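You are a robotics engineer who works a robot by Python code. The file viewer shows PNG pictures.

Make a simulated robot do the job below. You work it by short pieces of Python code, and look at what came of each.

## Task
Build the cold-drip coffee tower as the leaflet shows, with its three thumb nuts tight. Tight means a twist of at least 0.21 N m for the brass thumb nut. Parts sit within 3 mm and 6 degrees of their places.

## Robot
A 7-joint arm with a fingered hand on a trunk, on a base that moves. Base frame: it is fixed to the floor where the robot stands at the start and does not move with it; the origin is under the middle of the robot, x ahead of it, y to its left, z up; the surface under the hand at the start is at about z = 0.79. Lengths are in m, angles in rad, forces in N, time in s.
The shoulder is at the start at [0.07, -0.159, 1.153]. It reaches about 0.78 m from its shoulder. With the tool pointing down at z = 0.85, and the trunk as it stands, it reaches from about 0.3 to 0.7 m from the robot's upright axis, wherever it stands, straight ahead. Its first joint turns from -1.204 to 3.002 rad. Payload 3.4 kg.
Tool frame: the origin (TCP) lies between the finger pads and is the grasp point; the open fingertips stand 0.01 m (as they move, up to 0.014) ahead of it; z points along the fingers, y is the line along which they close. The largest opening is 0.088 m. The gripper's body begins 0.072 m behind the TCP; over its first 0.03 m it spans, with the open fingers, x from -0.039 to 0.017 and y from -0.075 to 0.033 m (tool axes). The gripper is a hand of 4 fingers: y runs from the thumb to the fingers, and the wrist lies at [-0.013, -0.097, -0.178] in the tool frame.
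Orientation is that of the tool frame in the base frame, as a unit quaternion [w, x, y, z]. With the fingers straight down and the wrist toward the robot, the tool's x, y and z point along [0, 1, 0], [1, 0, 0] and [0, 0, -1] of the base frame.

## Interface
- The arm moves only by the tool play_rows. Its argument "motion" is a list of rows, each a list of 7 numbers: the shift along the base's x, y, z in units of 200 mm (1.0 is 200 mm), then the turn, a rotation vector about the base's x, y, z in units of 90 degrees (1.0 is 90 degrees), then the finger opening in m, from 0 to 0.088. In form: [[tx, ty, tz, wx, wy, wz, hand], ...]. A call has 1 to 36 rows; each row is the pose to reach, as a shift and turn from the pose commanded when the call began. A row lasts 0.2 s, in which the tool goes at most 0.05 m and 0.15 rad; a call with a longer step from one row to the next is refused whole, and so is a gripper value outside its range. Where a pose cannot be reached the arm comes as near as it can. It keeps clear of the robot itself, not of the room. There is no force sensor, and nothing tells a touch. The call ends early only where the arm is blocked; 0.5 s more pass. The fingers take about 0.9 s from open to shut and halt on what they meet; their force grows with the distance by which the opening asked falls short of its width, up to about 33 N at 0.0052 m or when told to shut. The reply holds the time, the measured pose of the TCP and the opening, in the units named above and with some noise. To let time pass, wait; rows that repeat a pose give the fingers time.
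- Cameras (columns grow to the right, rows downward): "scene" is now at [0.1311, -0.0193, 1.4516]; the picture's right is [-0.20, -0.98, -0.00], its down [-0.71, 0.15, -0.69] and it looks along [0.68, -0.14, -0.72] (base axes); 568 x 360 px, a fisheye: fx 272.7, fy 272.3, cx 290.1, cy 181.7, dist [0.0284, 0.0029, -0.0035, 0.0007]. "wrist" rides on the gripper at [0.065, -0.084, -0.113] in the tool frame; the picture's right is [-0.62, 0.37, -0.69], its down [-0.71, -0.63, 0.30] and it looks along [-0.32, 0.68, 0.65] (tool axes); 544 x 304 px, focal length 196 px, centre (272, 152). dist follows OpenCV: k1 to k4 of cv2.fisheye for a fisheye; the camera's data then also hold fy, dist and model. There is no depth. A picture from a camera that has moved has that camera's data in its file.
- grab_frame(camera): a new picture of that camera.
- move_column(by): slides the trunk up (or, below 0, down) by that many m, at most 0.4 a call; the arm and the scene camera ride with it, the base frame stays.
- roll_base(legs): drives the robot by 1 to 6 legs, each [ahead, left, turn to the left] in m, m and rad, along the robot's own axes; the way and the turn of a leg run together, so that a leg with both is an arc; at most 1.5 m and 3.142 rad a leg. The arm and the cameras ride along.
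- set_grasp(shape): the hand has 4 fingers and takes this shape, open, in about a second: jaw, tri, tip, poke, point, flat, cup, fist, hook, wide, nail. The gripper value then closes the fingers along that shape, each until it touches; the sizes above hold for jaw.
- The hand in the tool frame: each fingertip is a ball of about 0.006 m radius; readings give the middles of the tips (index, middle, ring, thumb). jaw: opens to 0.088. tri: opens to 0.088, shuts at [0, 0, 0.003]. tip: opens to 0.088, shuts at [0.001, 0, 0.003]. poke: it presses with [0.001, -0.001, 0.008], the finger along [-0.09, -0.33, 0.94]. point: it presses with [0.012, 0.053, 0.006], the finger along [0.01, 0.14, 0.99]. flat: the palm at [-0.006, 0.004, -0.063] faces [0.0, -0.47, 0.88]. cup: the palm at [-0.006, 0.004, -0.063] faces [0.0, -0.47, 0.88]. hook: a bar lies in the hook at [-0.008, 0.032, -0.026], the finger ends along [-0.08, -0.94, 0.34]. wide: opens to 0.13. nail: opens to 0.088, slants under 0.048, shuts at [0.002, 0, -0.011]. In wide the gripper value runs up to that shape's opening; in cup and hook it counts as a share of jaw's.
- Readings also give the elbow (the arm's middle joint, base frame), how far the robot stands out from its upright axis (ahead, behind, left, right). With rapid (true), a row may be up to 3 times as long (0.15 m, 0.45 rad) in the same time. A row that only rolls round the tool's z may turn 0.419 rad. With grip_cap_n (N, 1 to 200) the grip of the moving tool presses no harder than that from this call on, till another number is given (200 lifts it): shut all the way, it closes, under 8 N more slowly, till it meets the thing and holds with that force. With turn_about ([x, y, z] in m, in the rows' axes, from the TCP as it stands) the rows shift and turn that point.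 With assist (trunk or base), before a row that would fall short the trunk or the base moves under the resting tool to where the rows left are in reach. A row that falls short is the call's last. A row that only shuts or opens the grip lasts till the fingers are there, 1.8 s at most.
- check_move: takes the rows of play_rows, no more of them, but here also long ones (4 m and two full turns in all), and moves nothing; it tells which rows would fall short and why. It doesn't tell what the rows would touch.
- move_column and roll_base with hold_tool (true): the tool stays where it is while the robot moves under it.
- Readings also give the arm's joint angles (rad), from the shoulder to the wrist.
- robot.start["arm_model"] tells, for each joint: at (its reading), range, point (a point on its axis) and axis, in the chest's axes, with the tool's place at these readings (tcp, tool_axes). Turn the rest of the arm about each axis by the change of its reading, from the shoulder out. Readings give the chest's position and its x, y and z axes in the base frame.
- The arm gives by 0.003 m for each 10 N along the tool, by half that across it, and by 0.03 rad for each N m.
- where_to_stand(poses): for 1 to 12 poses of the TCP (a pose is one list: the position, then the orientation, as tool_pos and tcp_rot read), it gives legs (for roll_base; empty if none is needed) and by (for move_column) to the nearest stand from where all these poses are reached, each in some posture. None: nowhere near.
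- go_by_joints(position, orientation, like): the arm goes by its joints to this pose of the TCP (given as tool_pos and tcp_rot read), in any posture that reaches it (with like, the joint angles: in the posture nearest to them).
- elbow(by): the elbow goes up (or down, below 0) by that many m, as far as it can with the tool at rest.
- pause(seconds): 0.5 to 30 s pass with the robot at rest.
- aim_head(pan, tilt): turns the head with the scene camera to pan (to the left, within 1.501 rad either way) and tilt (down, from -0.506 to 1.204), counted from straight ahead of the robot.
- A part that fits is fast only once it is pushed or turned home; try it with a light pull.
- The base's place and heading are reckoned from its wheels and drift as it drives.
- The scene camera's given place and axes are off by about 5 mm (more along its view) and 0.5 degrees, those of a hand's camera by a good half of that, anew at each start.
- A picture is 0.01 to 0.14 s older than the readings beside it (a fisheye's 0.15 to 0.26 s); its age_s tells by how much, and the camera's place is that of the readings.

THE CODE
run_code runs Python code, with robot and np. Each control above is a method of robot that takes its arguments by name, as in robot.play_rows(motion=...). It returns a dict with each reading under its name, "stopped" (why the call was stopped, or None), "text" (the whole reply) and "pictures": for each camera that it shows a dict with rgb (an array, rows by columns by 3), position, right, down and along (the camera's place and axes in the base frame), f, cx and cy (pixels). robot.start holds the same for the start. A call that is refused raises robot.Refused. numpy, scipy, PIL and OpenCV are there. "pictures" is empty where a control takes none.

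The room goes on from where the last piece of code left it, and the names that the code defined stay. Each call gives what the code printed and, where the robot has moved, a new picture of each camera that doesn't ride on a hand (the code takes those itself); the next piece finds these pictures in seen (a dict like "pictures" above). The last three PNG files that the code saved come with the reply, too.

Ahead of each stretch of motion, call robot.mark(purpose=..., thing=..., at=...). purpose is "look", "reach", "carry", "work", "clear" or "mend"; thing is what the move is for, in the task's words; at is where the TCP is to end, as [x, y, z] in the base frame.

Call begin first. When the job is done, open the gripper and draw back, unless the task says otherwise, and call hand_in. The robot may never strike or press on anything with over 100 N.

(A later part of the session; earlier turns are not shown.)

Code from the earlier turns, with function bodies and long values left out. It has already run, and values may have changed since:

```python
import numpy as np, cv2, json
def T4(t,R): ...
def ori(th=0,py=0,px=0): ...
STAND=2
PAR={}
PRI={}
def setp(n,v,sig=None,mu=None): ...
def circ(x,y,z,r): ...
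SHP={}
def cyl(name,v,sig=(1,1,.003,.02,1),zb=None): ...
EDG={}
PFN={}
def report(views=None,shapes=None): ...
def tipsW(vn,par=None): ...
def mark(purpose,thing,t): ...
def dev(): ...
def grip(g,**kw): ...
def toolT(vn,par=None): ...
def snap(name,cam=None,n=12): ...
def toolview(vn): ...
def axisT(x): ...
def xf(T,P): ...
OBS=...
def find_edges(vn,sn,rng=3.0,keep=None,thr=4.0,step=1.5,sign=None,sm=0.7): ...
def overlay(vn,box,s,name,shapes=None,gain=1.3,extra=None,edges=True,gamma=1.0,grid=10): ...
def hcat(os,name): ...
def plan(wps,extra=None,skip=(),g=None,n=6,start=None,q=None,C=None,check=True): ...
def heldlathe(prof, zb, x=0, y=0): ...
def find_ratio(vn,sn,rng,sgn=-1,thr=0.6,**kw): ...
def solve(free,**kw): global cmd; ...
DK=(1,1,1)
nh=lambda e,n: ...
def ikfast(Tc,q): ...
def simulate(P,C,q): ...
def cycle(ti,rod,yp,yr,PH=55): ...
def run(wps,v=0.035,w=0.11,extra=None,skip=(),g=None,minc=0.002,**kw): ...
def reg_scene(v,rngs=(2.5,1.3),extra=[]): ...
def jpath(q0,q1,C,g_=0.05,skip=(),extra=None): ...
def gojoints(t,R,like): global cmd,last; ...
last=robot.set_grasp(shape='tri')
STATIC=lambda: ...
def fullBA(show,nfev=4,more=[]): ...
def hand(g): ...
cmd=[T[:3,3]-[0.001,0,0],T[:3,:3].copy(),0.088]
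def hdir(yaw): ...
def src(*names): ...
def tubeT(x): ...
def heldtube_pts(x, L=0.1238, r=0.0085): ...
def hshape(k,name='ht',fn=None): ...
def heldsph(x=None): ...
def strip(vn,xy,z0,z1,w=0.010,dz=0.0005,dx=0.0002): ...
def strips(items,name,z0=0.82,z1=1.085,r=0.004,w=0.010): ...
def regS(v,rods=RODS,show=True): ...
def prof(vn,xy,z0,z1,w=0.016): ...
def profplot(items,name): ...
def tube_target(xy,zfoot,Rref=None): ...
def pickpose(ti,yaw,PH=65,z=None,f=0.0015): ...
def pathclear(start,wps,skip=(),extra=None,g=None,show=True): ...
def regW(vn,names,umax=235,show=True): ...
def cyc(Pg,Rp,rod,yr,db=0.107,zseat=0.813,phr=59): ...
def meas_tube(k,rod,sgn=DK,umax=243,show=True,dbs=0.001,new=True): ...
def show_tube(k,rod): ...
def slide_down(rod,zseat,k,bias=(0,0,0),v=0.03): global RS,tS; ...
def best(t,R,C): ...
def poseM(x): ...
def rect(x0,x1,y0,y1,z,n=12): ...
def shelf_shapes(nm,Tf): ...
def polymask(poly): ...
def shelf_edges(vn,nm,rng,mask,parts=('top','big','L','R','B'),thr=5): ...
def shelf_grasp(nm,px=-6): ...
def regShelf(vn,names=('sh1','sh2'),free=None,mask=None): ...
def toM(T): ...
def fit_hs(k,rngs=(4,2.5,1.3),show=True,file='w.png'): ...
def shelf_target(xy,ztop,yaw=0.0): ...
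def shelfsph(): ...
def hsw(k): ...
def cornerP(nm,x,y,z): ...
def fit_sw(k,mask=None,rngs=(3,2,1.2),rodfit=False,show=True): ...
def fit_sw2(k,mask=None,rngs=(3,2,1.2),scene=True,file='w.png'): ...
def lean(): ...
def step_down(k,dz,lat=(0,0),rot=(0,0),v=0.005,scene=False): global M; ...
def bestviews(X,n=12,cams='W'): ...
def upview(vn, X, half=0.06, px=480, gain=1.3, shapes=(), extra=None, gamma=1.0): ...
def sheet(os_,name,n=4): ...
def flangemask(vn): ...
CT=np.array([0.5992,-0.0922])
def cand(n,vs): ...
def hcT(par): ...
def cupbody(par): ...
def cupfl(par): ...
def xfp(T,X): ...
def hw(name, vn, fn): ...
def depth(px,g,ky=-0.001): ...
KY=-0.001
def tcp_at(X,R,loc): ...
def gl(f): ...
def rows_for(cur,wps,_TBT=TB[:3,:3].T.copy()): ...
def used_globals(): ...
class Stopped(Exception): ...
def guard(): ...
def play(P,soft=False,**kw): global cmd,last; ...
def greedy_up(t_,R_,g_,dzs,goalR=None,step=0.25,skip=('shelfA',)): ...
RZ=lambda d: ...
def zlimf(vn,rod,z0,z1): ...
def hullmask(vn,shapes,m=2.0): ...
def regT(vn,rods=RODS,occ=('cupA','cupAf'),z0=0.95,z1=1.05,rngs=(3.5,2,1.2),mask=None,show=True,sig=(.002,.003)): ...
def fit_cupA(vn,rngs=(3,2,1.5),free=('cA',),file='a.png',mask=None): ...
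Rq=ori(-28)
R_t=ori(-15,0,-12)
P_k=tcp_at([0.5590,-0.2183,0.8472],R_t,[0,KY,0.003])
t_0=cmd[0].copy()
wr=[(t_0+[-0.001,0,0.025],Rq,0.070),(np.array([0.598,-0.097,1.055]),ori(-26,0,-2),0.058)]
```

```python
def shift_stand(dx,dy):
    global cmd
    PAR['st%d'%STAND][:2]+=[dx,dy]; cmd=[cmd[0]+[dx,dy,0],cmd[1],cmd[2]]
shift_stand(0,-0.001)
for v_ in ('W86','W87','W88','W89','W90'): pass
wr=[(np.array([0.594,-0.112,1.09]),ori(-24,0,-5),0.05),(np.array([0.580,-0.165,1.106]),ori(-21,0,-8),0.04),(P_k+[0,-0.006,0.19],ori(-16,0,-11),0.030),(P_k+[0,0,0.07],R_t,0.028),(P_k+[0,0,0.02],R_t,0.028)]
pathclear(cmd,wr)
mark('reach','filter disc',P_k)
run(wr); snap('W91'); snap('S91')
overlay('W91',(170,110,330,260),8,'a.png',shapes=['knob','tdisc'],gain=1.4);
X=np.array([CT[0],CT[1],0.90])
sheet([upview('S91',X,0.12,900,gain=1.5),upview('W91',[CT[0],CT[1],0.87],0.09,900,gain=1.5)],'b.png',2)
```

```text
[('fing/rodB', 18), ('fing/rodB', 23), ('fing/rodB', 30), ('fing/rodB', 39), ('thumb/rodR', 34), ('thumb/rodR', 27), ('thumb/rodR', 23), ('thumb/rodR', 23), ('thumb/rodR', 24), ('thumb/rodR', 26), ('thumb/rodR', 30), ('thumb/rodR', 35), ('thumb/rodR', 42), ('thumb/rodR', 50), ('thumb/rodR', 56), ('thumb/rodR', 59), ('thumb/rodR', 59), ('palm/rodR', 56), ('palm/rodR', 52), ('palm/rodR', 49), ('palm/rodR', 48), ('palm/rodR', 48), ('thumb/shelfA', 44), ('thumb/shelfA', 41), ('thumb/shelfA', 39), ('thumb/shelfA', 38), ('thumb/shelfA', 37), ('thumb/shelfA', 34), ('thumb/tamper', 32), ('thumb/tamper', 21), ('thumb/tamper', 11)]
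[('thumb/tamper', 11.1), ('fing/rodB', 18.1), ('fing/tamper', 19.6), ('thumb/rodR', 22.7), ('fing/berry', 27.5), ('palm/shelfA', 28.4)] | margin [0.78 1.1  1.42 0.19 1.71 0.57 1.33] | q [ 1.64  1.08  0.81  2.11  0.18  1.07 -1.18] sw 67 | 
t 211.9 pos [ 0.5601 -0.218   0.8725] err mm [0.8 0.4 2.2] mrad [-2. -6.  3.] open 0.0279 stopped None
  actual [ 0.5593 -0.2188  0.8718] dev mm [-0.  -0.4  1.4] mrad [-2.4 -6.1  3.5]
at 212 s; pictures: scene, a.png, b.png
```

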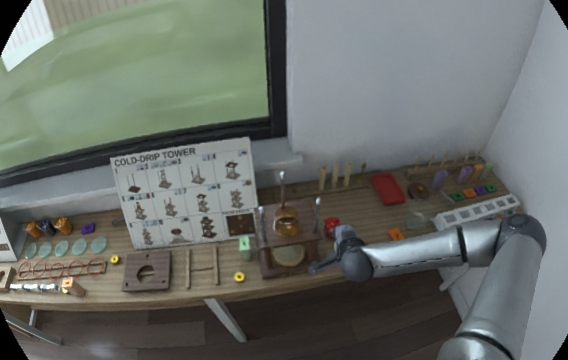

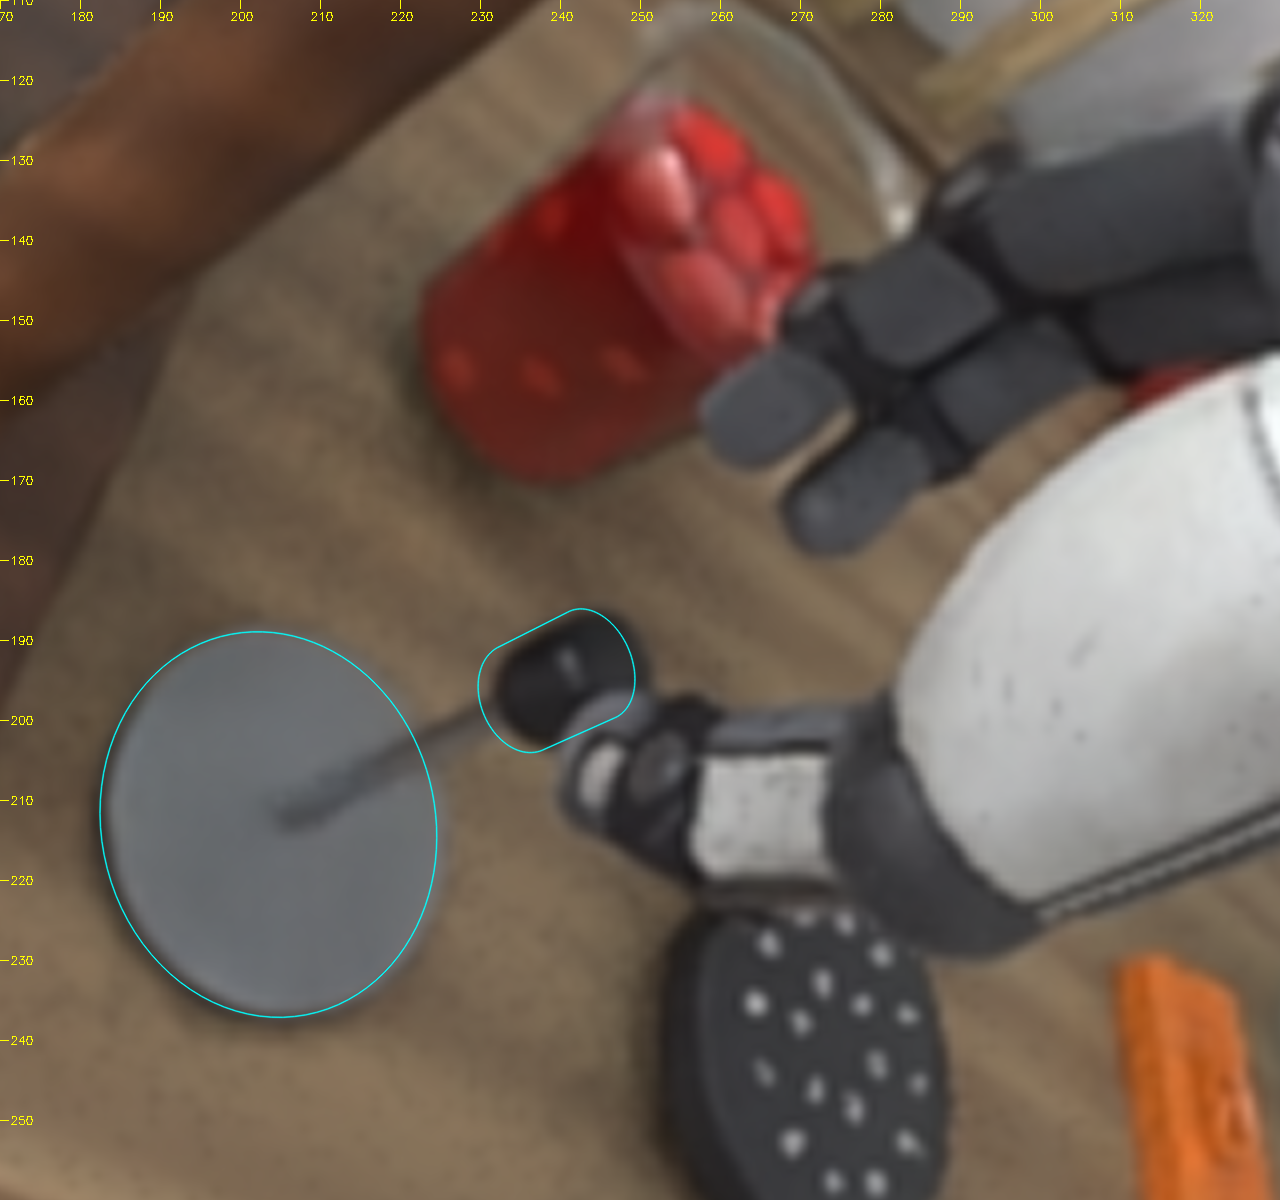

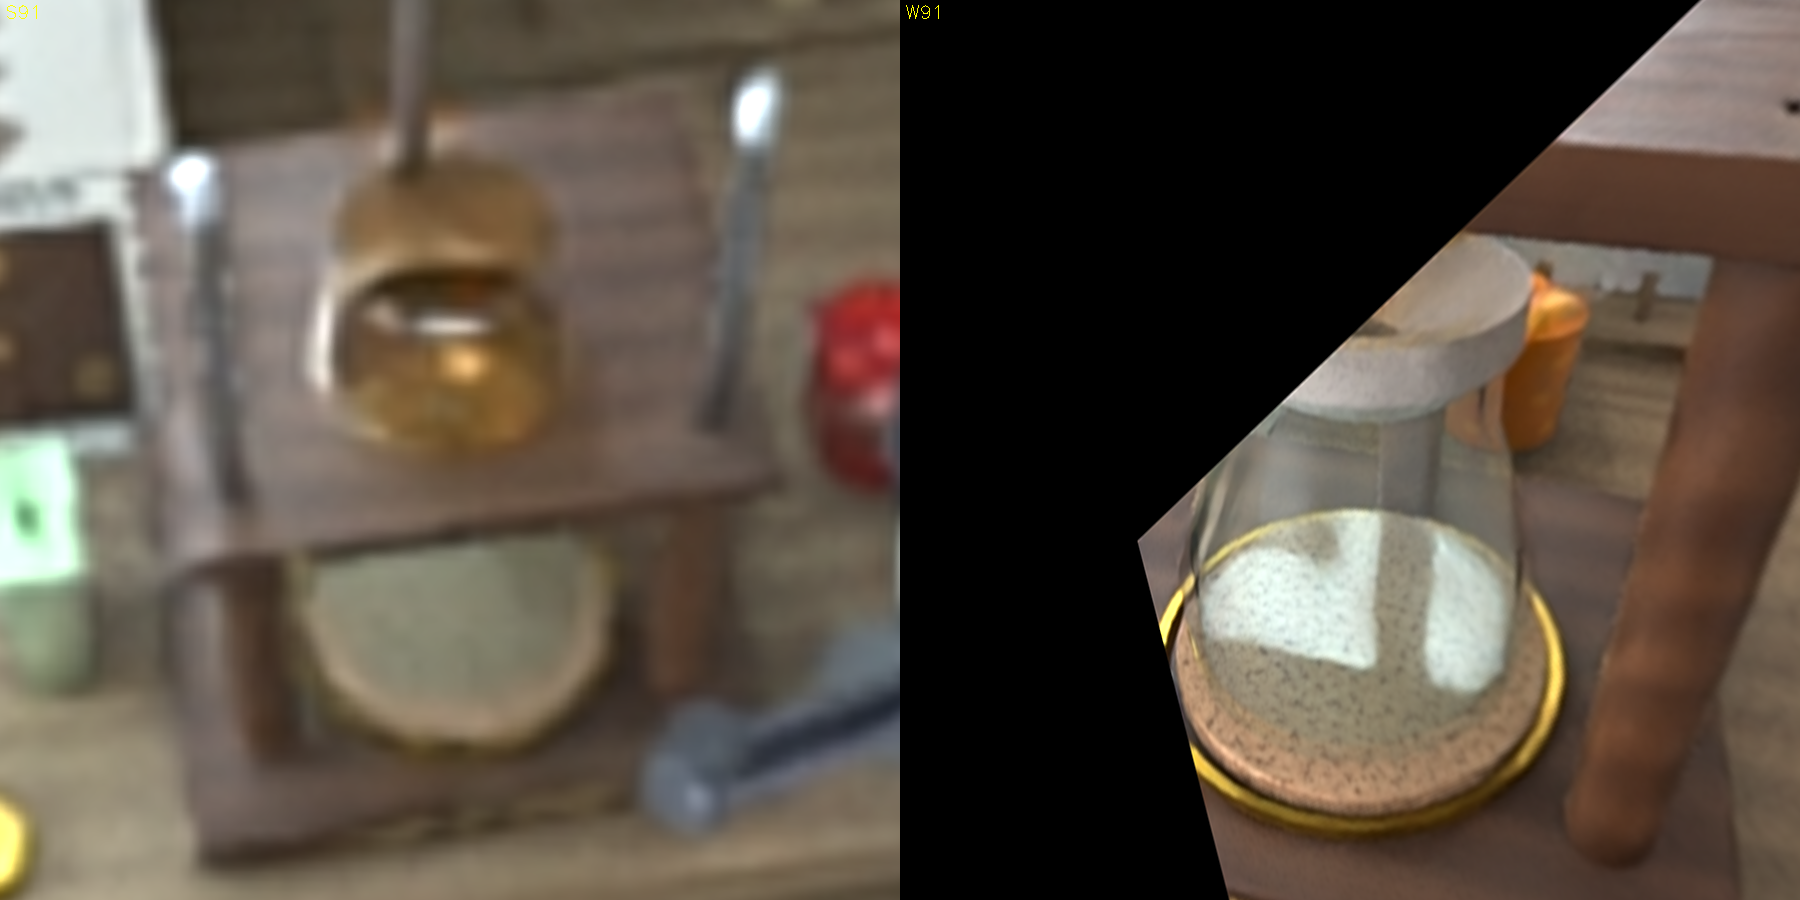

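```python
vn='W91'
cyl('knob2',PAR['knob'].copy(),(.003,.003,.002,.002,.0002)); 
SHP['tdisc2']=(['knob2'],lambda par:np.r_[circ(*par['knob2'][:2],0.7905,0.0238),circ(*par['knob2'][:2],0.792,0.0238)])
for rng in (3,1.5):
    find_edges(vn,'knob2',rng,sign=DK,thr=6,step=1.0,keep=lambda e,n:(e[:,1]<196)|(e[:,0]<238))
    find_ratio(vn,'tdisc2',rng,sgn=-1,thr=3)
    solve(['knob2'],views=[vn],shapes=['knob2','tdisc2'])
report(views=[vn]); print(PAR['knob'],toolT(vn)[:3,3]-cmd[0])
a=overlay(vn,(170,170,300,280),8,None,shapes=['knob2','tdisc2','sieve'],gain=1.4)
b=upview(vn,[0.5566,-0.3115,0.797],0.04,880,gain=3)
hcat([a,b],'a.png')
print(tipsW(vn),last['fingertips'])
```

```text
knob2 [ 0.5607 -0.2207  0.8384  0.8501  0.0059] sd [0.1 0.1 0.3 0.3 0.1]
cost 26 n 146
knob2 [ 0.5607 -0.2208  0.8385  0.8501  0.0061] sd [0.1 0.1 0.3 0.3 0.1]
cost 19 n 141
('W91', 'knob2') 41 mean 0.01 mad 0.19; ('W91', 'tdisc2') 95 mean 0.31 mad 0.31; 
[ 0.5592238  -0.21839545  0.83896825  0.85039634  0.00609363] [-3.38871278e-05 -4.38742982e-04  1.41988565e-03]
[[ 0.580171   -0.21792786  0.87326539]
 [ 0.57737952 -0.23094746  0.87228675]
 [ 0.53863277 -0.23505423  0.91601002]
 [ 0.53987676 -0.21411742  0.86348657]] [[0.0062, 0.0198, 0.0028], [-0.0071, 0.0202, 0.0039], [-0.021, -0.006, -0.0466], [-0.0004, -0.0213, 0.0038]]
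at 212 s; pictures: a.png
```

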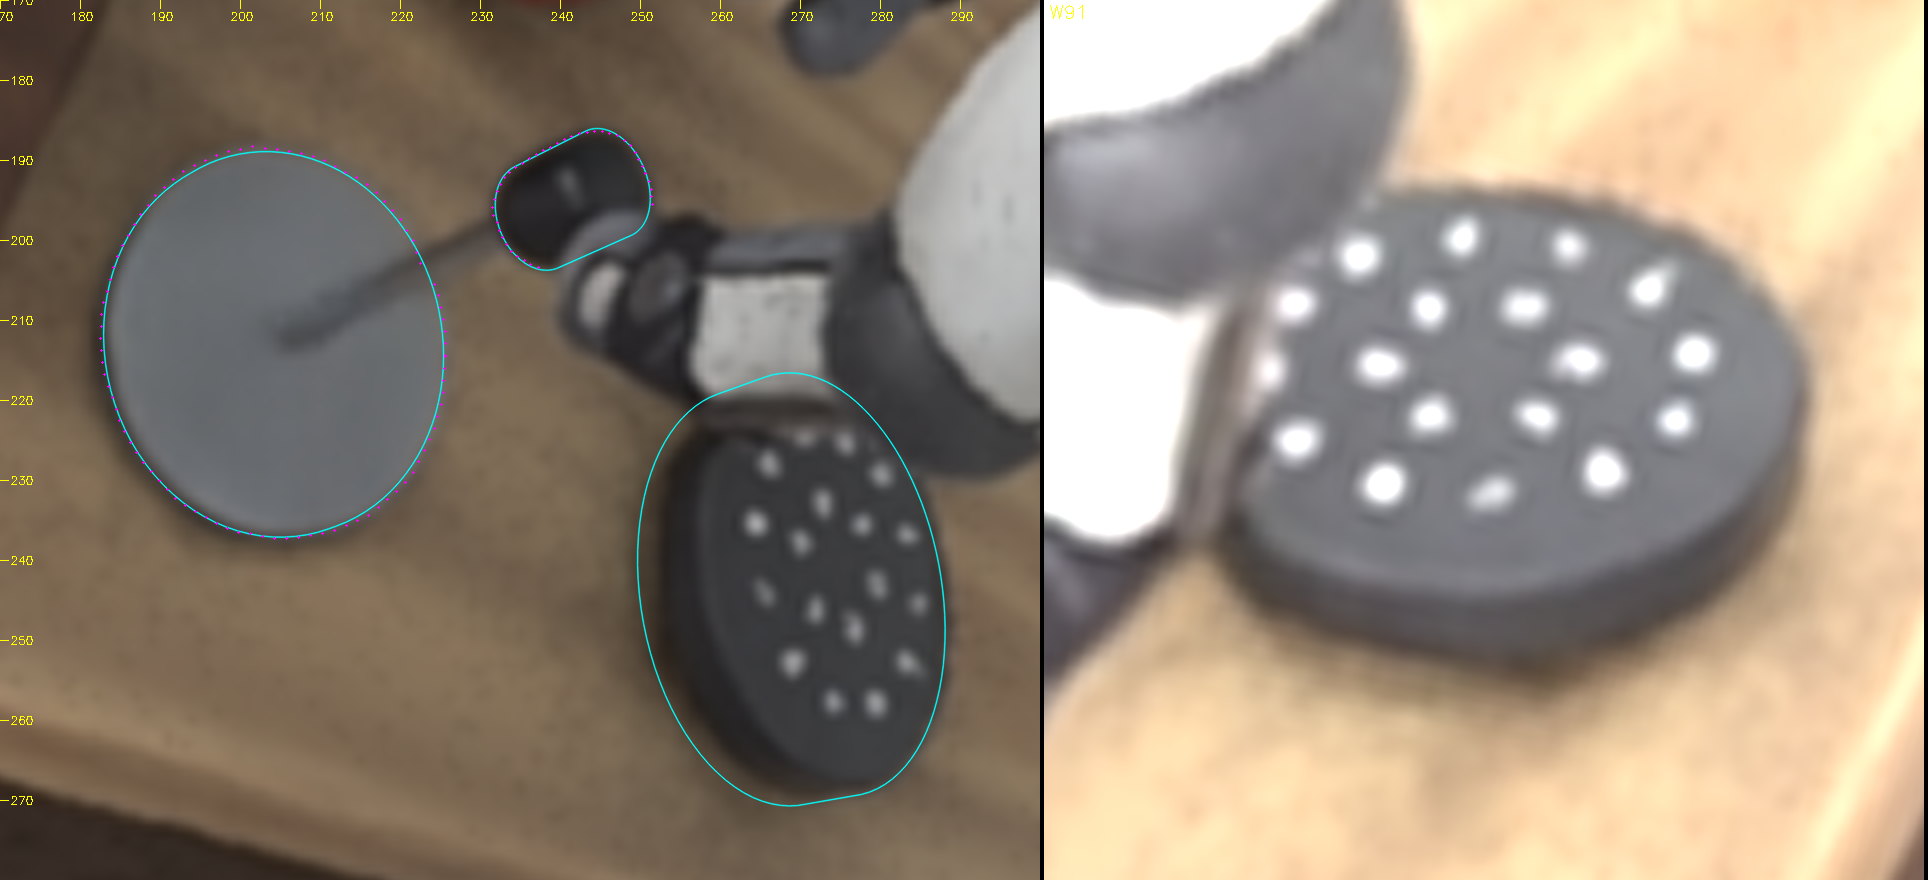

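```python
for q_ in list(EDG):
    if q_[0]=='W91': EDG.pop(q_)
print(PAR['ring'],PAR.get('spR'),SHP['spR'][0])
overlay(vn,(0,0,330,290),5,'a.png',shapes=['knob','tdisc','sieve','ring','spR','board','sw.box','cork3','tube3','tube4','tube5'],gain=1.6);
```

```text
[ 0.59834314 -0.09183177  0.81313366  0.04895228] [ 0.5695 -0.1523  0.808   0.9318  0.0085] ['spR']
at 212 s; pictures: a.png
```

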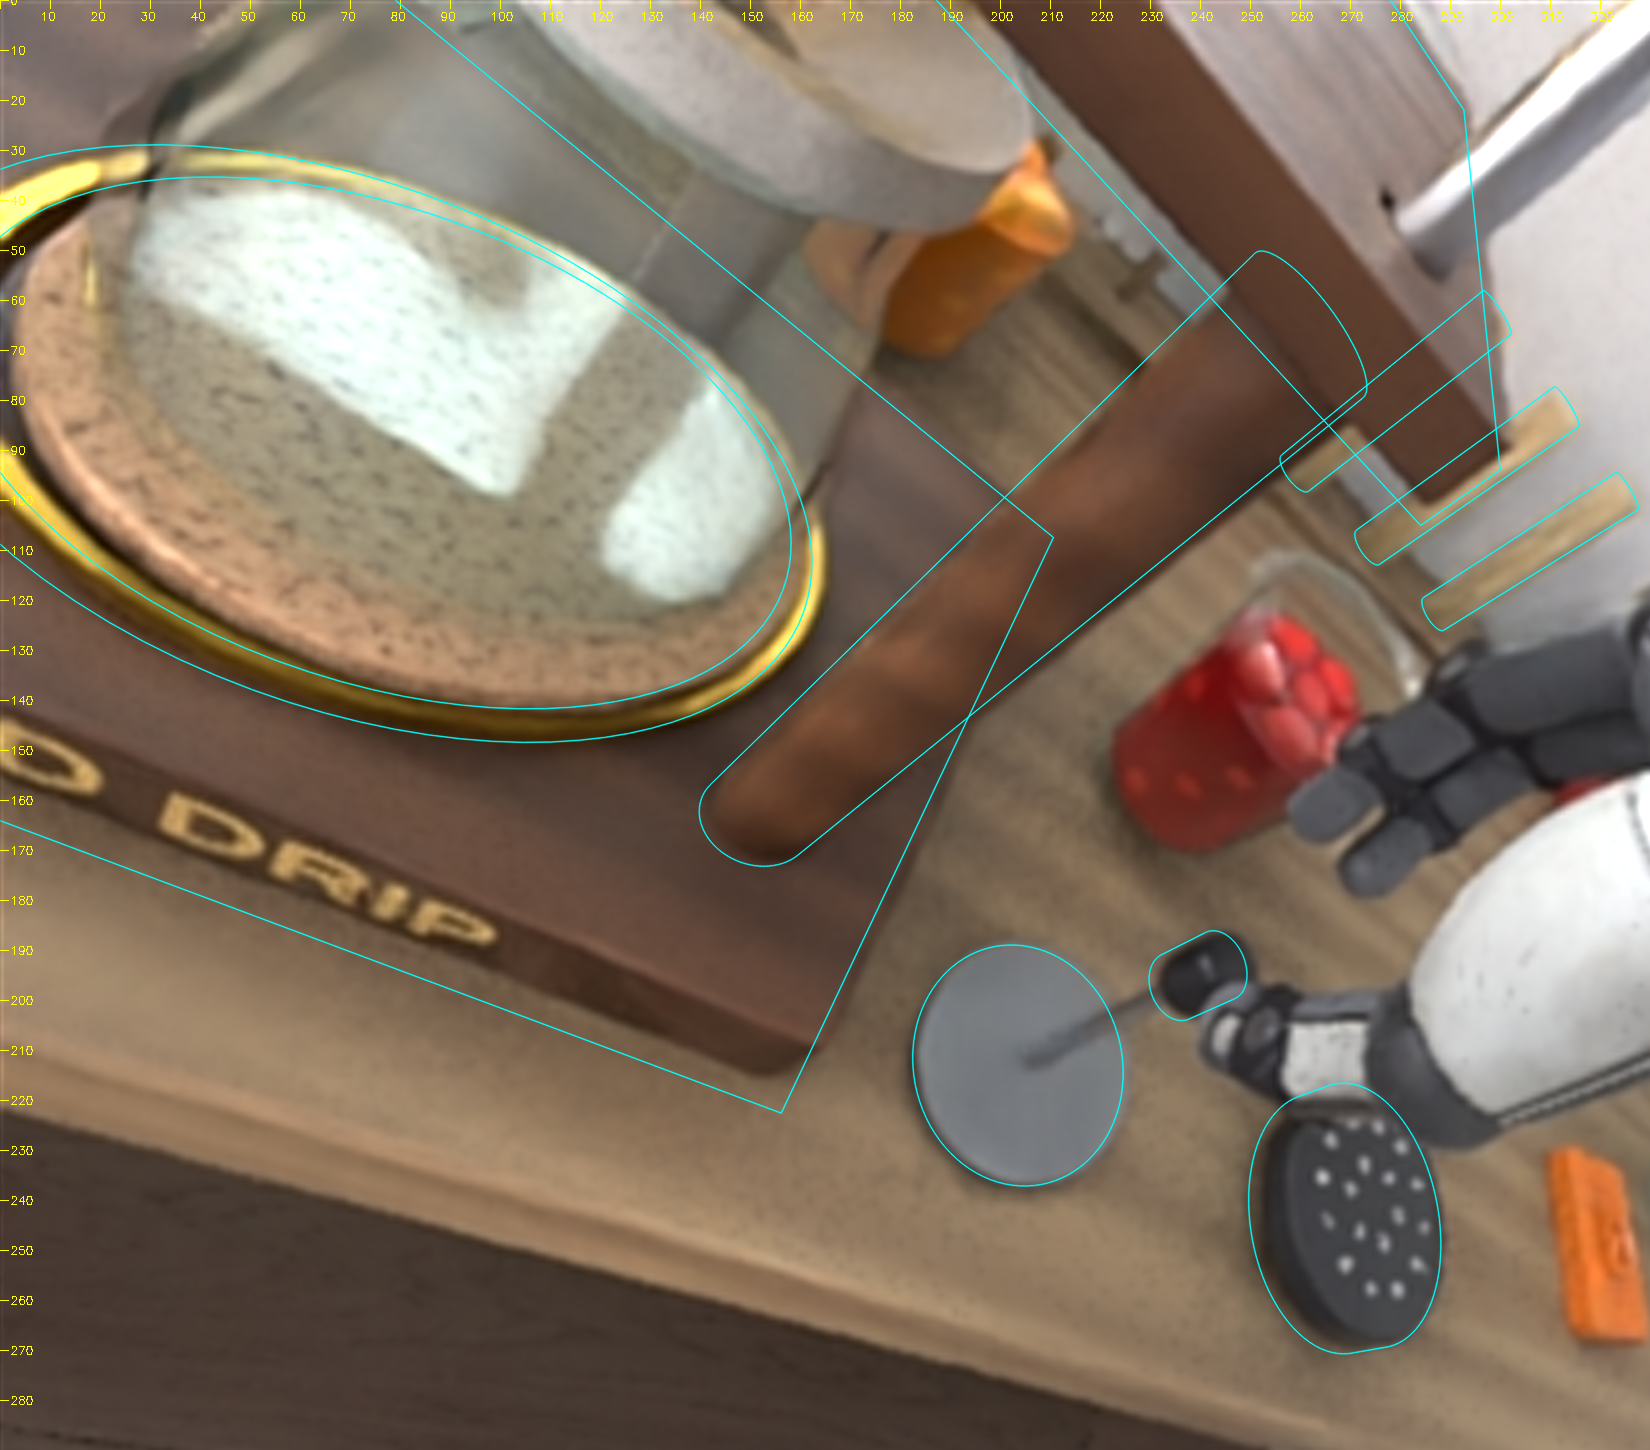

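```python
setp('n_W91',[0]*6,[.002]*3+[.002]*3)
SHP['tdisc']=(['knob'],lambda par:np.r_[circ(*par['knob'][:2],0.7905,0.024),circ(*par['knob'][:2],0.792,0.024)])
for rng in (5,3,1.5):
    find_edges(vn,'knob',min(rng,3),sign=DK,thr=6,step=1.0,keep=lambda e,n:(e[:,1]<196)|(e[:,0]<238))
    find_ratio(vn,'tdisc',min(rng,3),sgn=-1,thr=3)
    find_edges(vn,'sw.box',rng,thr=5,step=2,keep=lambda e,n:((e[:,0]<243)&(e[:,1]<58))|((e[:,1]<30))|((e[:,0]>270)&(e[:,1]>85)))
    find_edges(vn,'spR',min(rng,3),thr=4,step=2,keep=lambda e,n:(e[:,0]>205)&(e[:,0]<240)&(e[:,1]>70))
    find_edges(vn,'tube5',2,thr=8)
    find_edges(vn,'ring',min(rng,3),thr=8,sign=(-1,-1,0),step=2,keep=lambda e,n:(e[:,0]>140)&(e[:,1]>100))
    solve(['n_'+vn],views=[vn],show=False)
report(views=[vn]); print((PAR['n_'+vn]*1000).round(1),'tool-cmd',(toolT(vn)[:3,3]-cmd[0])*1000)
overlay(vn,(100,0,330,290),6,'a.png',shapes=['knob','tdisc','sieve','ring','spR','sw.box','tube3','tube4','tube5'],gain=1.6);
```

```text
('W91', 'knob') 42 mean -0.22 mad 0.39; ('W91', 'tdisc') 95 mean -0.03 mad 0.32; ('W91', 'sw.box') 69 mean -0.07 mad 0.13; ('W91', 'spR') 42 mean 0.02 mad 0.10; ('W91', 'tube5') 65 mean 0.16 mad 0.60; ('W91', 'ring') 26 mean -0.10 mad 0.36; 
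[-1.9  0.5 -0.4 -0.6  0.2  2.4] tool-cmd [-0.78071048  0.73462386 -0.06390858]
at 212 s; pictures: a.png
```

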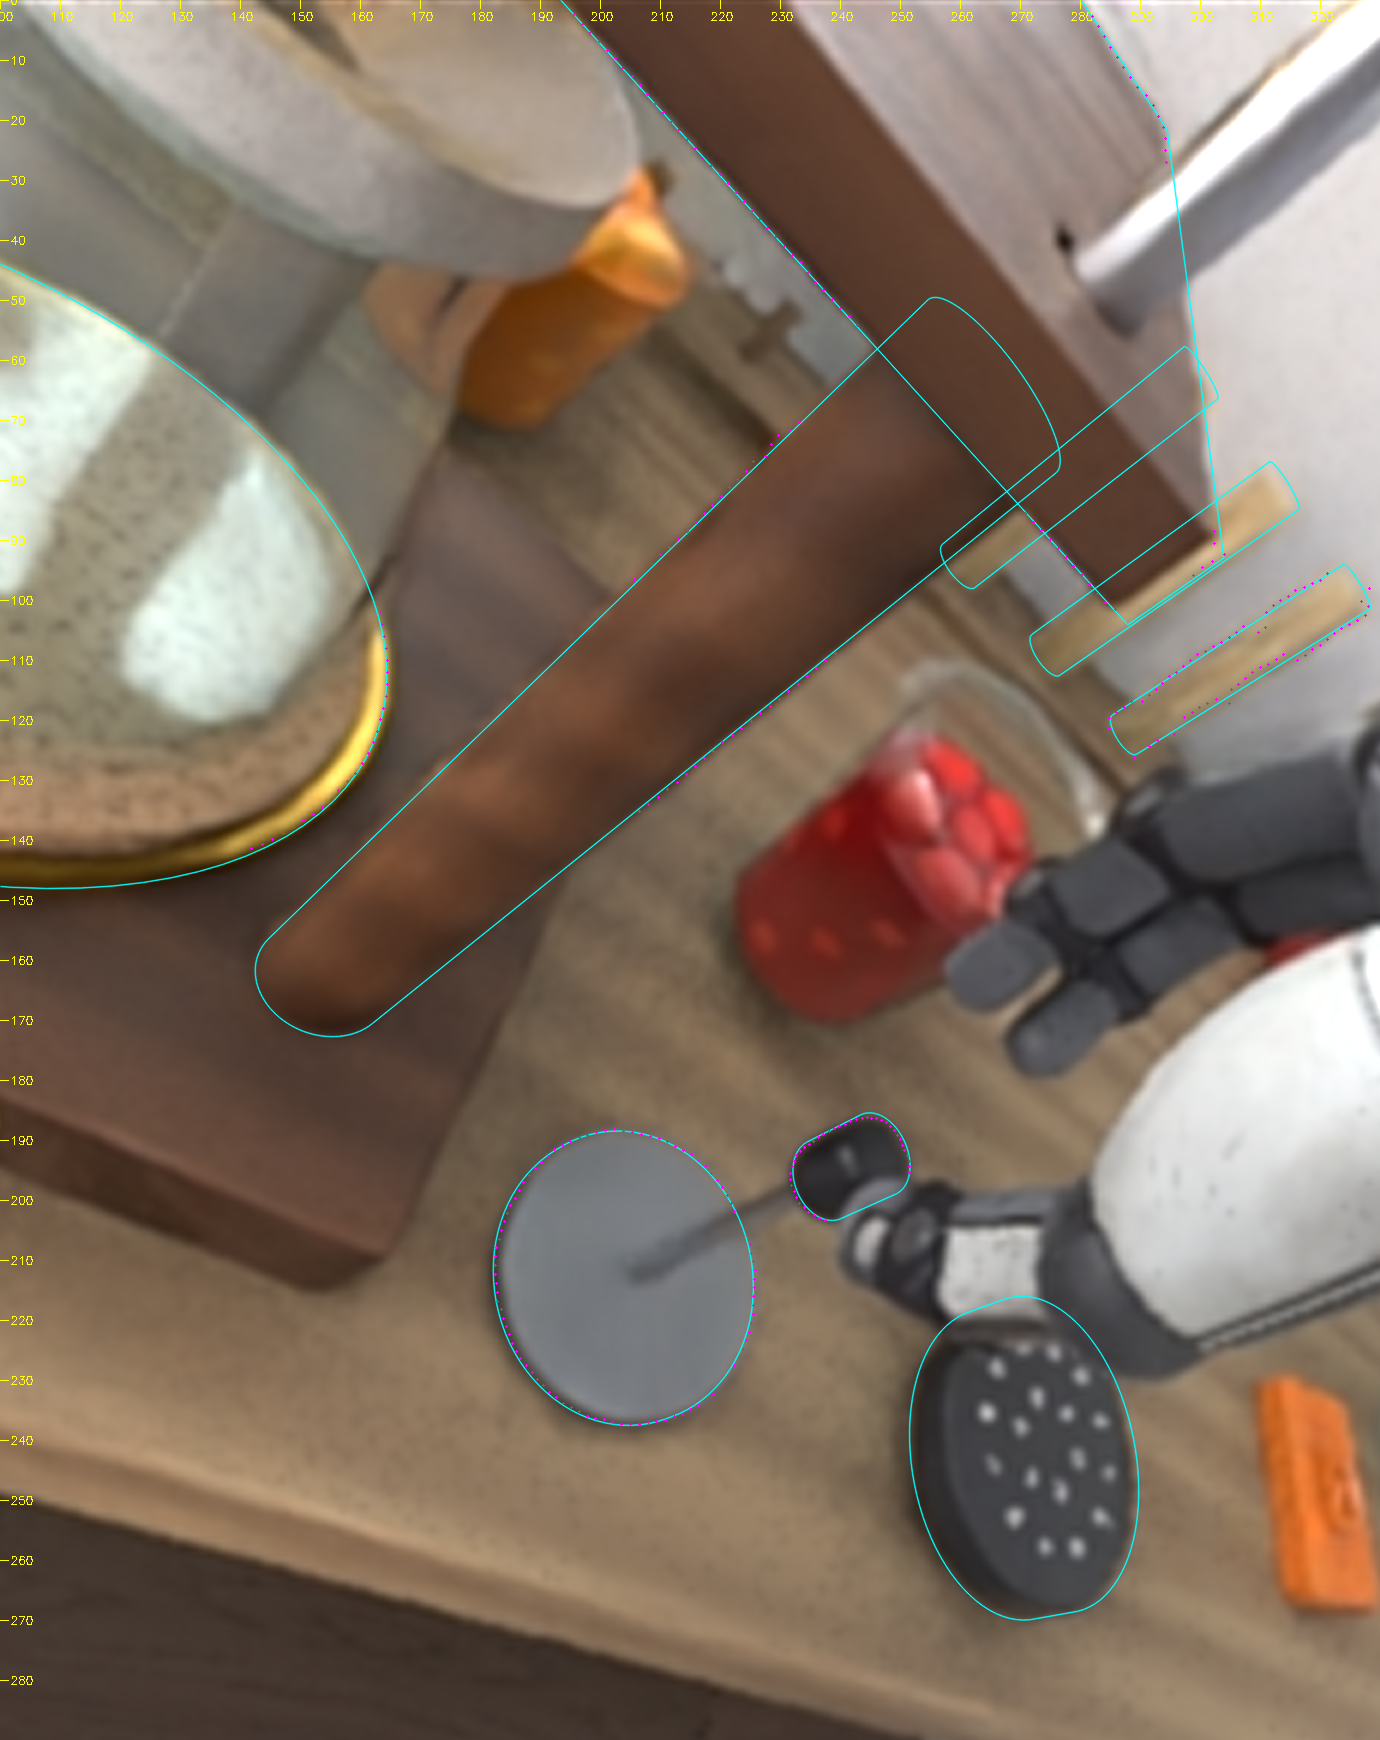

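```python
R_t=ori(-15,0,-4); P_k=tcp_at([0.5592+0.0008,-0.2184-0.0007,0.8465],R_t,[0,0.0,0.003])
wr=[(P_k+[0,0,0.010],R_t,0.028),(P_k,R_t,0.026)]
run(wr,v=0.012,skip=('tamper',)); snap('W92')
grip(0.0,grip_cap_n=5); snap('W93'); print(last['fingertips'])
for v_ in('W92','W93'): PAR['n_'+v_]=PAR['n_W91'].copy()
hcat([overlay(v_,(185,135,295,245),8,None,shapes=['knob','tdisc'],gain=1.6) for v_ in('W92','W93')],'a.png')
```

```text
[('fing/berry', 13.9), ('palm/shelfA', 27.2), ('thumb/shelfA', 29.0), ('fing/shelfA', 38.6), ('palm/spR', 40.1), ('thumb/board', 40.1)] | margin [1.25 1.43 1.78 0.4  2.47 0.95 1.72] | q [ 1.68  1.03  0.78  2.03  0.38  0.96 -1.25] sw 64 | 
t 213.1 pos [ 0.5596 -0.2206  0.8508] err mm [-0.2 -1.6  1.3] mrad [-5. -1.  2.] open 0.0262 stopped None
  actual [ 0.5594 -0.22    0.8496] dev mm [-0.4 -1.   0.2] mrad [-5.2 -1.   3.5]
t 214.5 pos [ 0.5594 -0.2203  0.8506] err mm [-0.4 -1.2  1.1] mrad [-5. -1.  4.] open 0.0053 stopped None
[[0.0077, 0.0081, 0.0025], [-0.007, 0.0062, 0.0033], [-0.021, -0.006, -0.0466], [0.0004, -0.0111, 0.0037]]
at 215 s; pictures: scene, a.png
```

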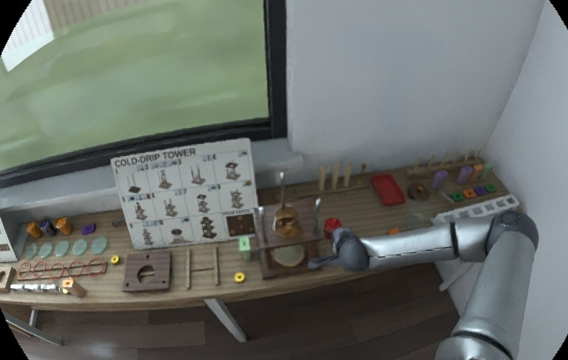

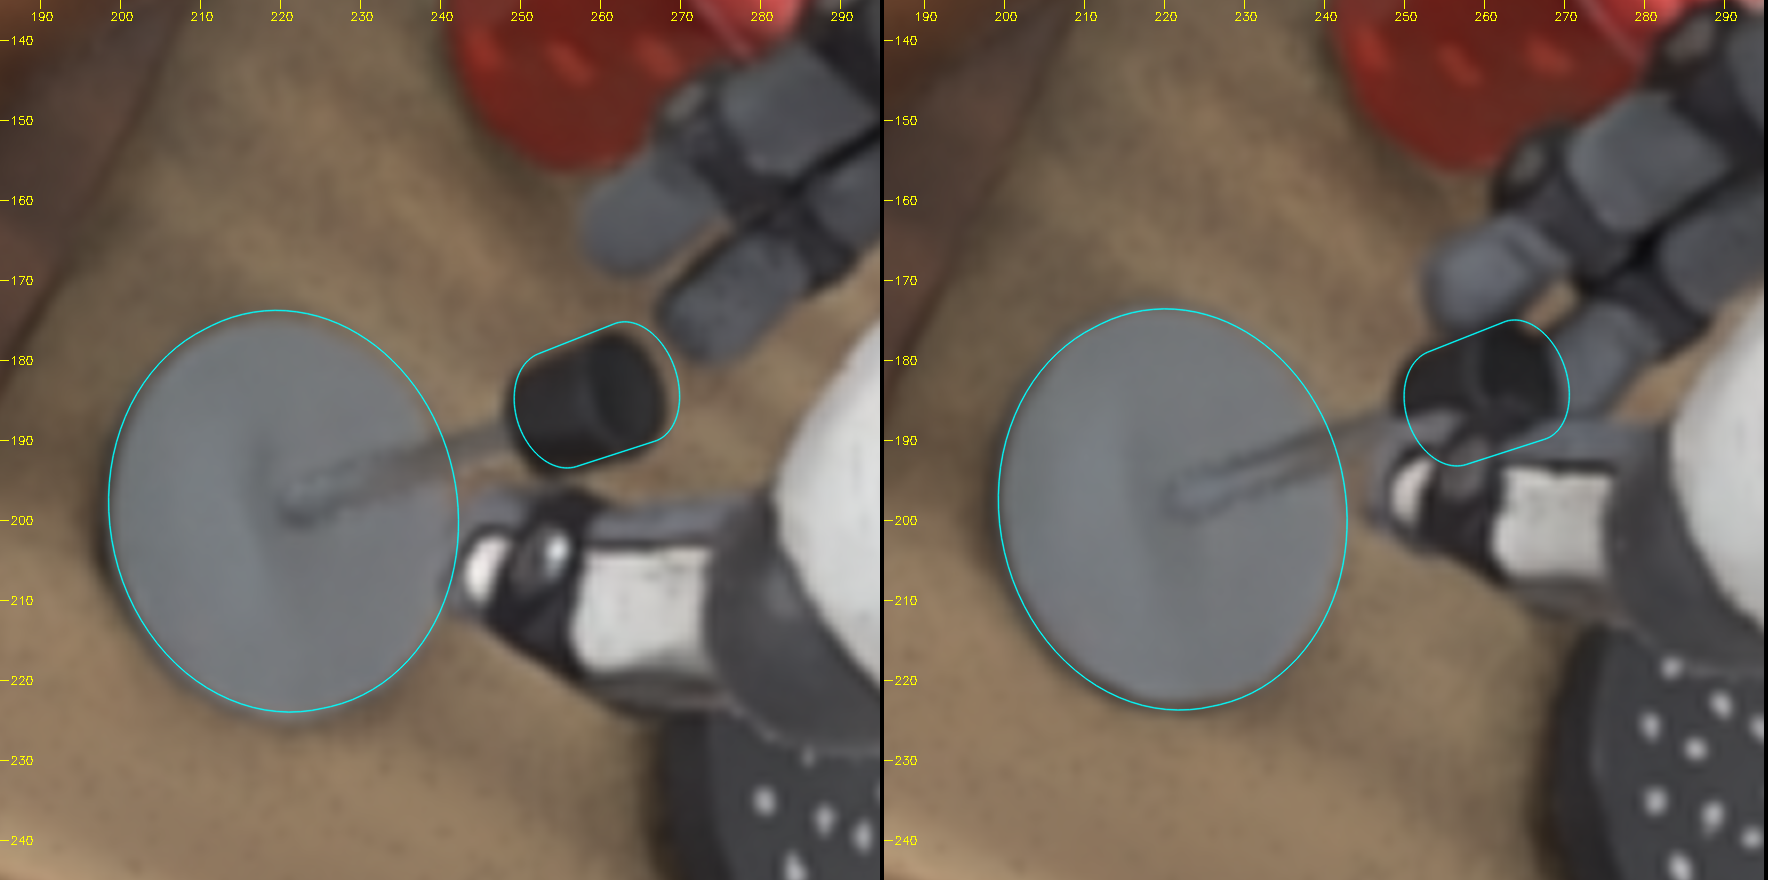

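```python
OBS.pop('tamper',None)
tamS=heldlathe([(0.024,0)],0.060,0,-0.004)
mark('carry','filter disc',[CT[0],CT[1],0.996])
run([(cmd[0]+[0,-0.001,0.03],R_t,0.0),(np.array([0.567,-0.221,0.95]),R_t,0.0)],v=0.028,extra=tamS,g=0.008)
snap('W94'); snap('S94'); print(last['fingertips'])
for v_ in('W92','W93','W94'): toolview(v_)
# in-hand model: origin at the disc's underside, z up the stem
FLIP=T4(np.zeros(3),np.diag([1.,-1,-1]))
def tam_pts(part):
    return {'d':np.r_[circ(0,0,0.0003,0.024),circ(0,0,0.0018,0.024)],'k':np.r_[circ(0,0,0.0485,0.006),circ(0,0,0.060,0.006)],'s':np.r_[circ(0,0,0.002,0.002),circ(0,0,0.0485,0.002)]}[part]
M93=np.linalg.inv(toolT('W93'))@T4([*PAR['knob'][:2],0.7902],np.eye(3)); ax_=M93[:3,2]
setp('hm',[*M93[:3,3],np.arcsin(ax_[1]),-np.arcsin(ax_[0])],[.004,.004,.004,.1,.1]); print(PAR['hm'].round(4))
def hmT(par): return axisT(par['hm'])@FLIP
print(hmT(PAR)[:3,2],ax_)
for p_ in 'dks': SHP['hm'+p_]=(['hm'],lambda par,p_=p_:xfp(hmT(par),tam_pts(p_)))
hcat([overlay(v_,(185,135,295,245),8,None,shapes=['hmd','hmk','hms'],gain=1.6) for v_ in('T93','T94')],'a.png')
```

```text
[('held/table', 0.9), ('held/board', 17.3), ('fing/berry', 19.4), ('held/berry', 25.9), ('palm/shelfA', 27.4), ('thumb/shelfA', 29.5)] | margin [1.03 1.39 1.72 0.34 2.18 0.95 1.45] | q [ 1.94  1.17  0.85  2.17  0.68  1.06 -1.55] sw 73 | 
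t 216.1 pos [ 0.5661 -0.222   0.9501] err mm [-0.9 -1.   0.1] mrad [-8. -1.  4.] open 0.0052 stopped None
  actual [ 0.5653 -0.2225  0.9491] dev mm [-1.7 -1.5 -0.9] mrad [-7.1 -0.3  3.5]
[[0.0068, 0.009, 0.0033], [-0.0072, 0.0071, 0.0045], [-0.02, -0.0053, -0.051], [0.0008, -0.0099, 0.0027]]
[ 0.0005 -0.0032  0.0577  0.0726  0.0035]
[-0.00346468  0.07256007 -0.99735803] [-0.00346773  0.07256022 -0.997358  ]
at 216 s; pictures: scene, a.png
```

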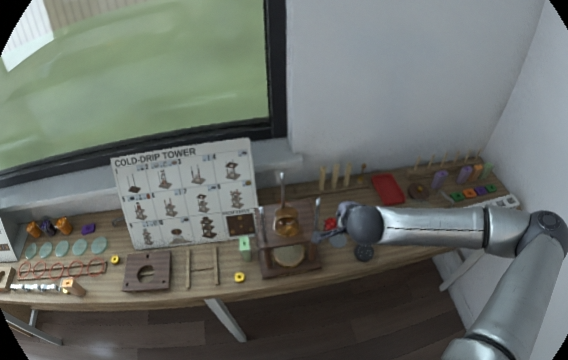

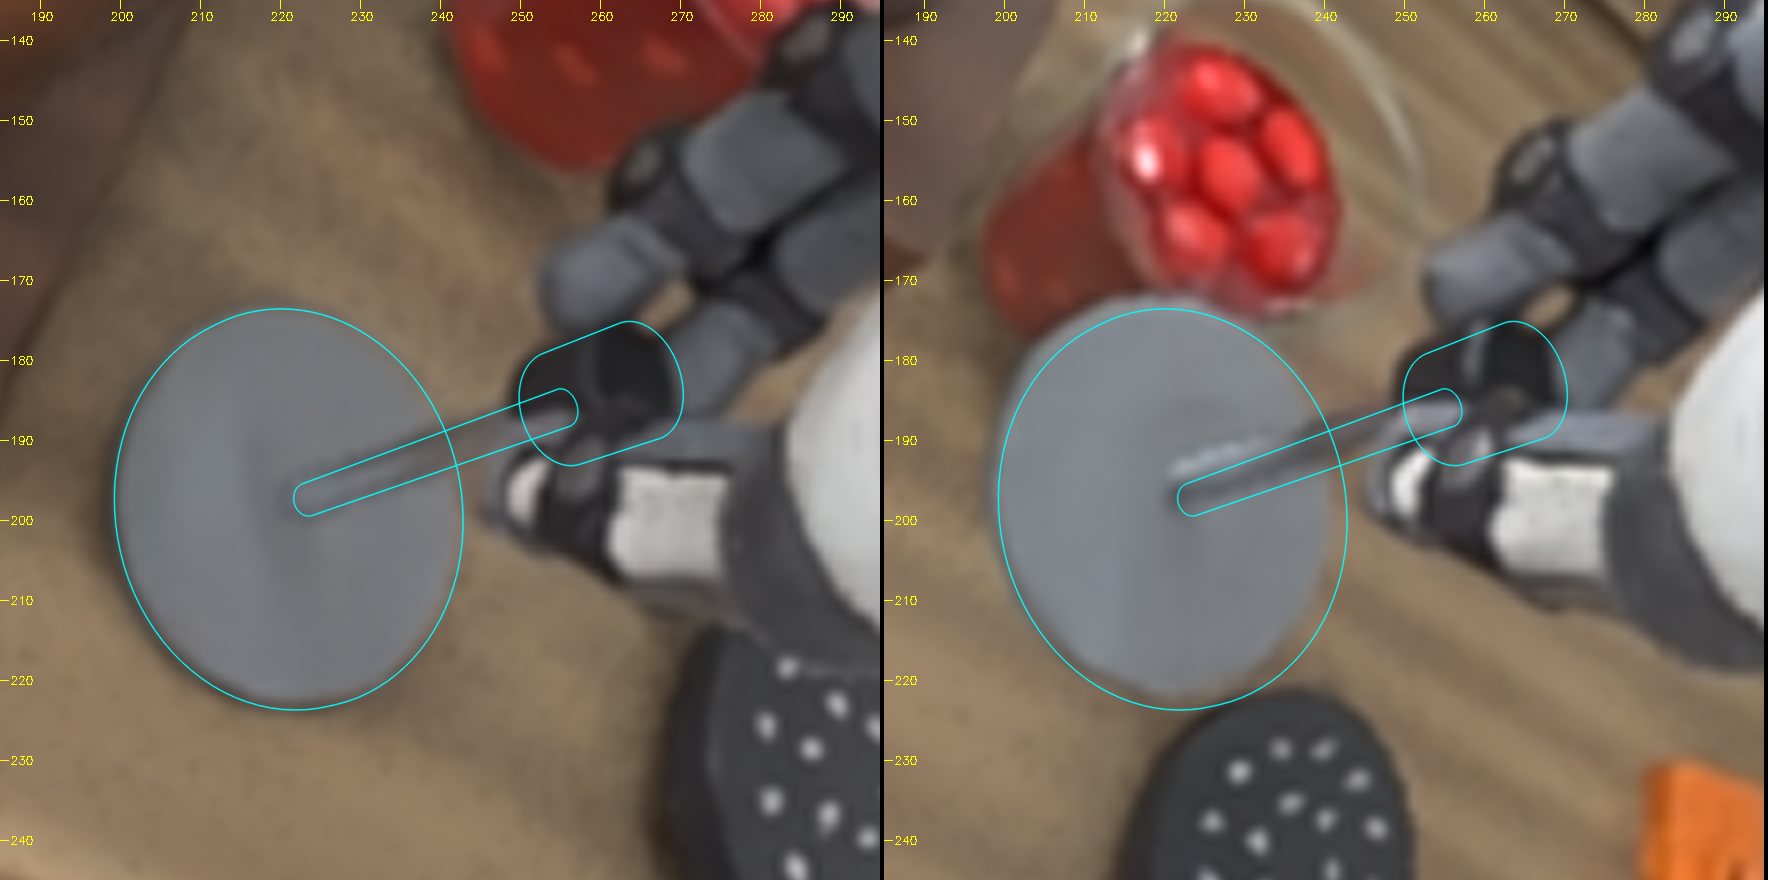

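```python
PFN and None
def fit_hm(k,rngs=(3,1.5),file='a.png'):
    tv=toolview('W%d'%k)
    for q_ in list(EDG):
        if q_[1] in('hmd','hmk','hms'): EDG.pop(q_)
    for rng in rngs:
        find_ratio(tv,'hmd',rng,sgn=-1,thr=3,keep=lambda e,n:~((e[:,0]>236)&(abs(e[:,1]-190)<6)))
        find_edges(tv,'hmk',min(rng,2),sign=DK,thr=6,step=1.0,keep=lambda e,n:(e[:,0]<255)&(e[:,1]<186))
        solve(['hm'],views=[tv],show=False)
    report(views=[tv]); M_=hmT(PAR); print('disc',(M_[:3,3]*1000).round(1),'knob',(xf(M_,[0,0,0.056])*1000).round(1),'tilt',np.degrees(PAR['hm'][3:]).round(1))
    if file: return overlay(tv,(185,135,295,245),8,file,shapes=['hmd','hmk','hms'],gain=1.6)
PRI['hm']=(PAR['hm'].copy(),np.array([.004,.004,.0008,.06,.06]))
fit_hm(94)
M_=hmT(PAR); axw=R_t@M_[:3,2]; print('axis in world',axw.round(3))
```

```text
('T94', 'hmd') 91 mean -0.02 mad 0.18; ('T94', 'hmk') 13 mean 0.00 mad 0.11; 
disc [ 2.9 -2.4 58.2] knob [1.6 1.1 2.3] tilt [3.5 1.4]
axis in world [-0.014 -0.021  1.   ]
at 216 s; pictures: a.png
```

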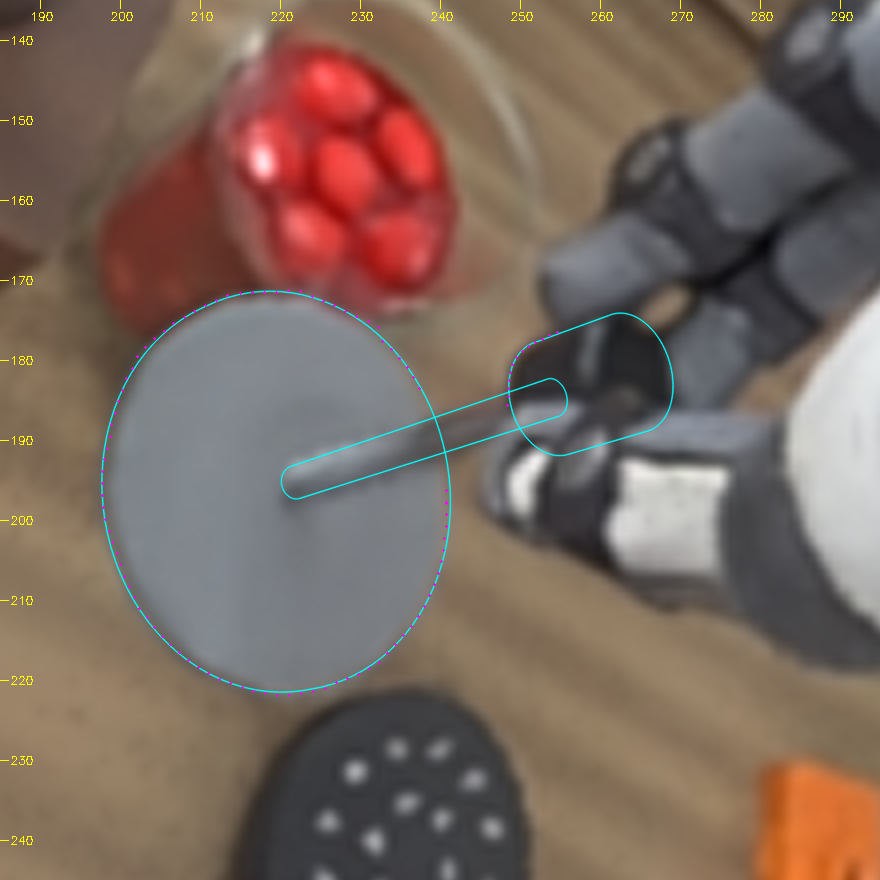

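```python
cupxy=np.array([CT[0]+0.0003,CT[1]+0.0012])
P_h=tcp_at([*cupxy,0.9995],R_t,hmT(PAR)[:3,3]); print(P_h)
tamS=heldlathe([(0.024,0)],0.058,0.003,-0.0024)
wr=[(np.array([0.582,-0.215,1.05]),R_t,0.0),(np.array([0.606,-0.165,1.112]),R_t,0.0),(np.array([0.603,-0.112,1.112]),R_t,0.0),(P_h+[0,0,0.022],R_t,0.0),(P_h,R_t,0.0)]
pathclear(cmd,wr,extra=tamS,g=0.008); plan(wr,tamS,g=0.008)
```

```text
[ 0.59709817 -0.09337229  1.05767614]
[('held/spR', 34), ('held/spR', 34), ('held/shelfA', 29), ('held/shelfA', 26), ('held/shelfA', 26), ('held/shelfA', 28), ('held/shelfA', 34), ('held/rodR', 35), ('held/rodR', 34), ('held/rodR', 32), ('held/rodR', 30), ('held/rodR', 26), ('held/rodR', 23), ('held/rodR', 19), ('held/rodR', 16), ('held/rodR', 14), ('held/rodR', 11), ('held/rodR', 11), ('held/rodR', 15), ('held/rodR', 22), ('held/rodB', 28), ('held/rodB', 29), ('held/rodB', 30), ('held/cupA', 28), ('held/cupA', 16), ('held/cupA', 4)]
[('held/cupA', 4.1), ('held/rodR', 10.8), ('fing/rodB', 21.2), ('held/shelfA', 25.5), ('held/rodB', 28.3), ('held/spR', 32.9)] | margin [0.76 1.13 1.44 0.32 1.63 0.69 1.21] | q [ 2.09  0.72  1.07  2.06  1.1   1.28 -1.46] sw 67 | every row is in reach
at 216 s; pictures: scene
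```

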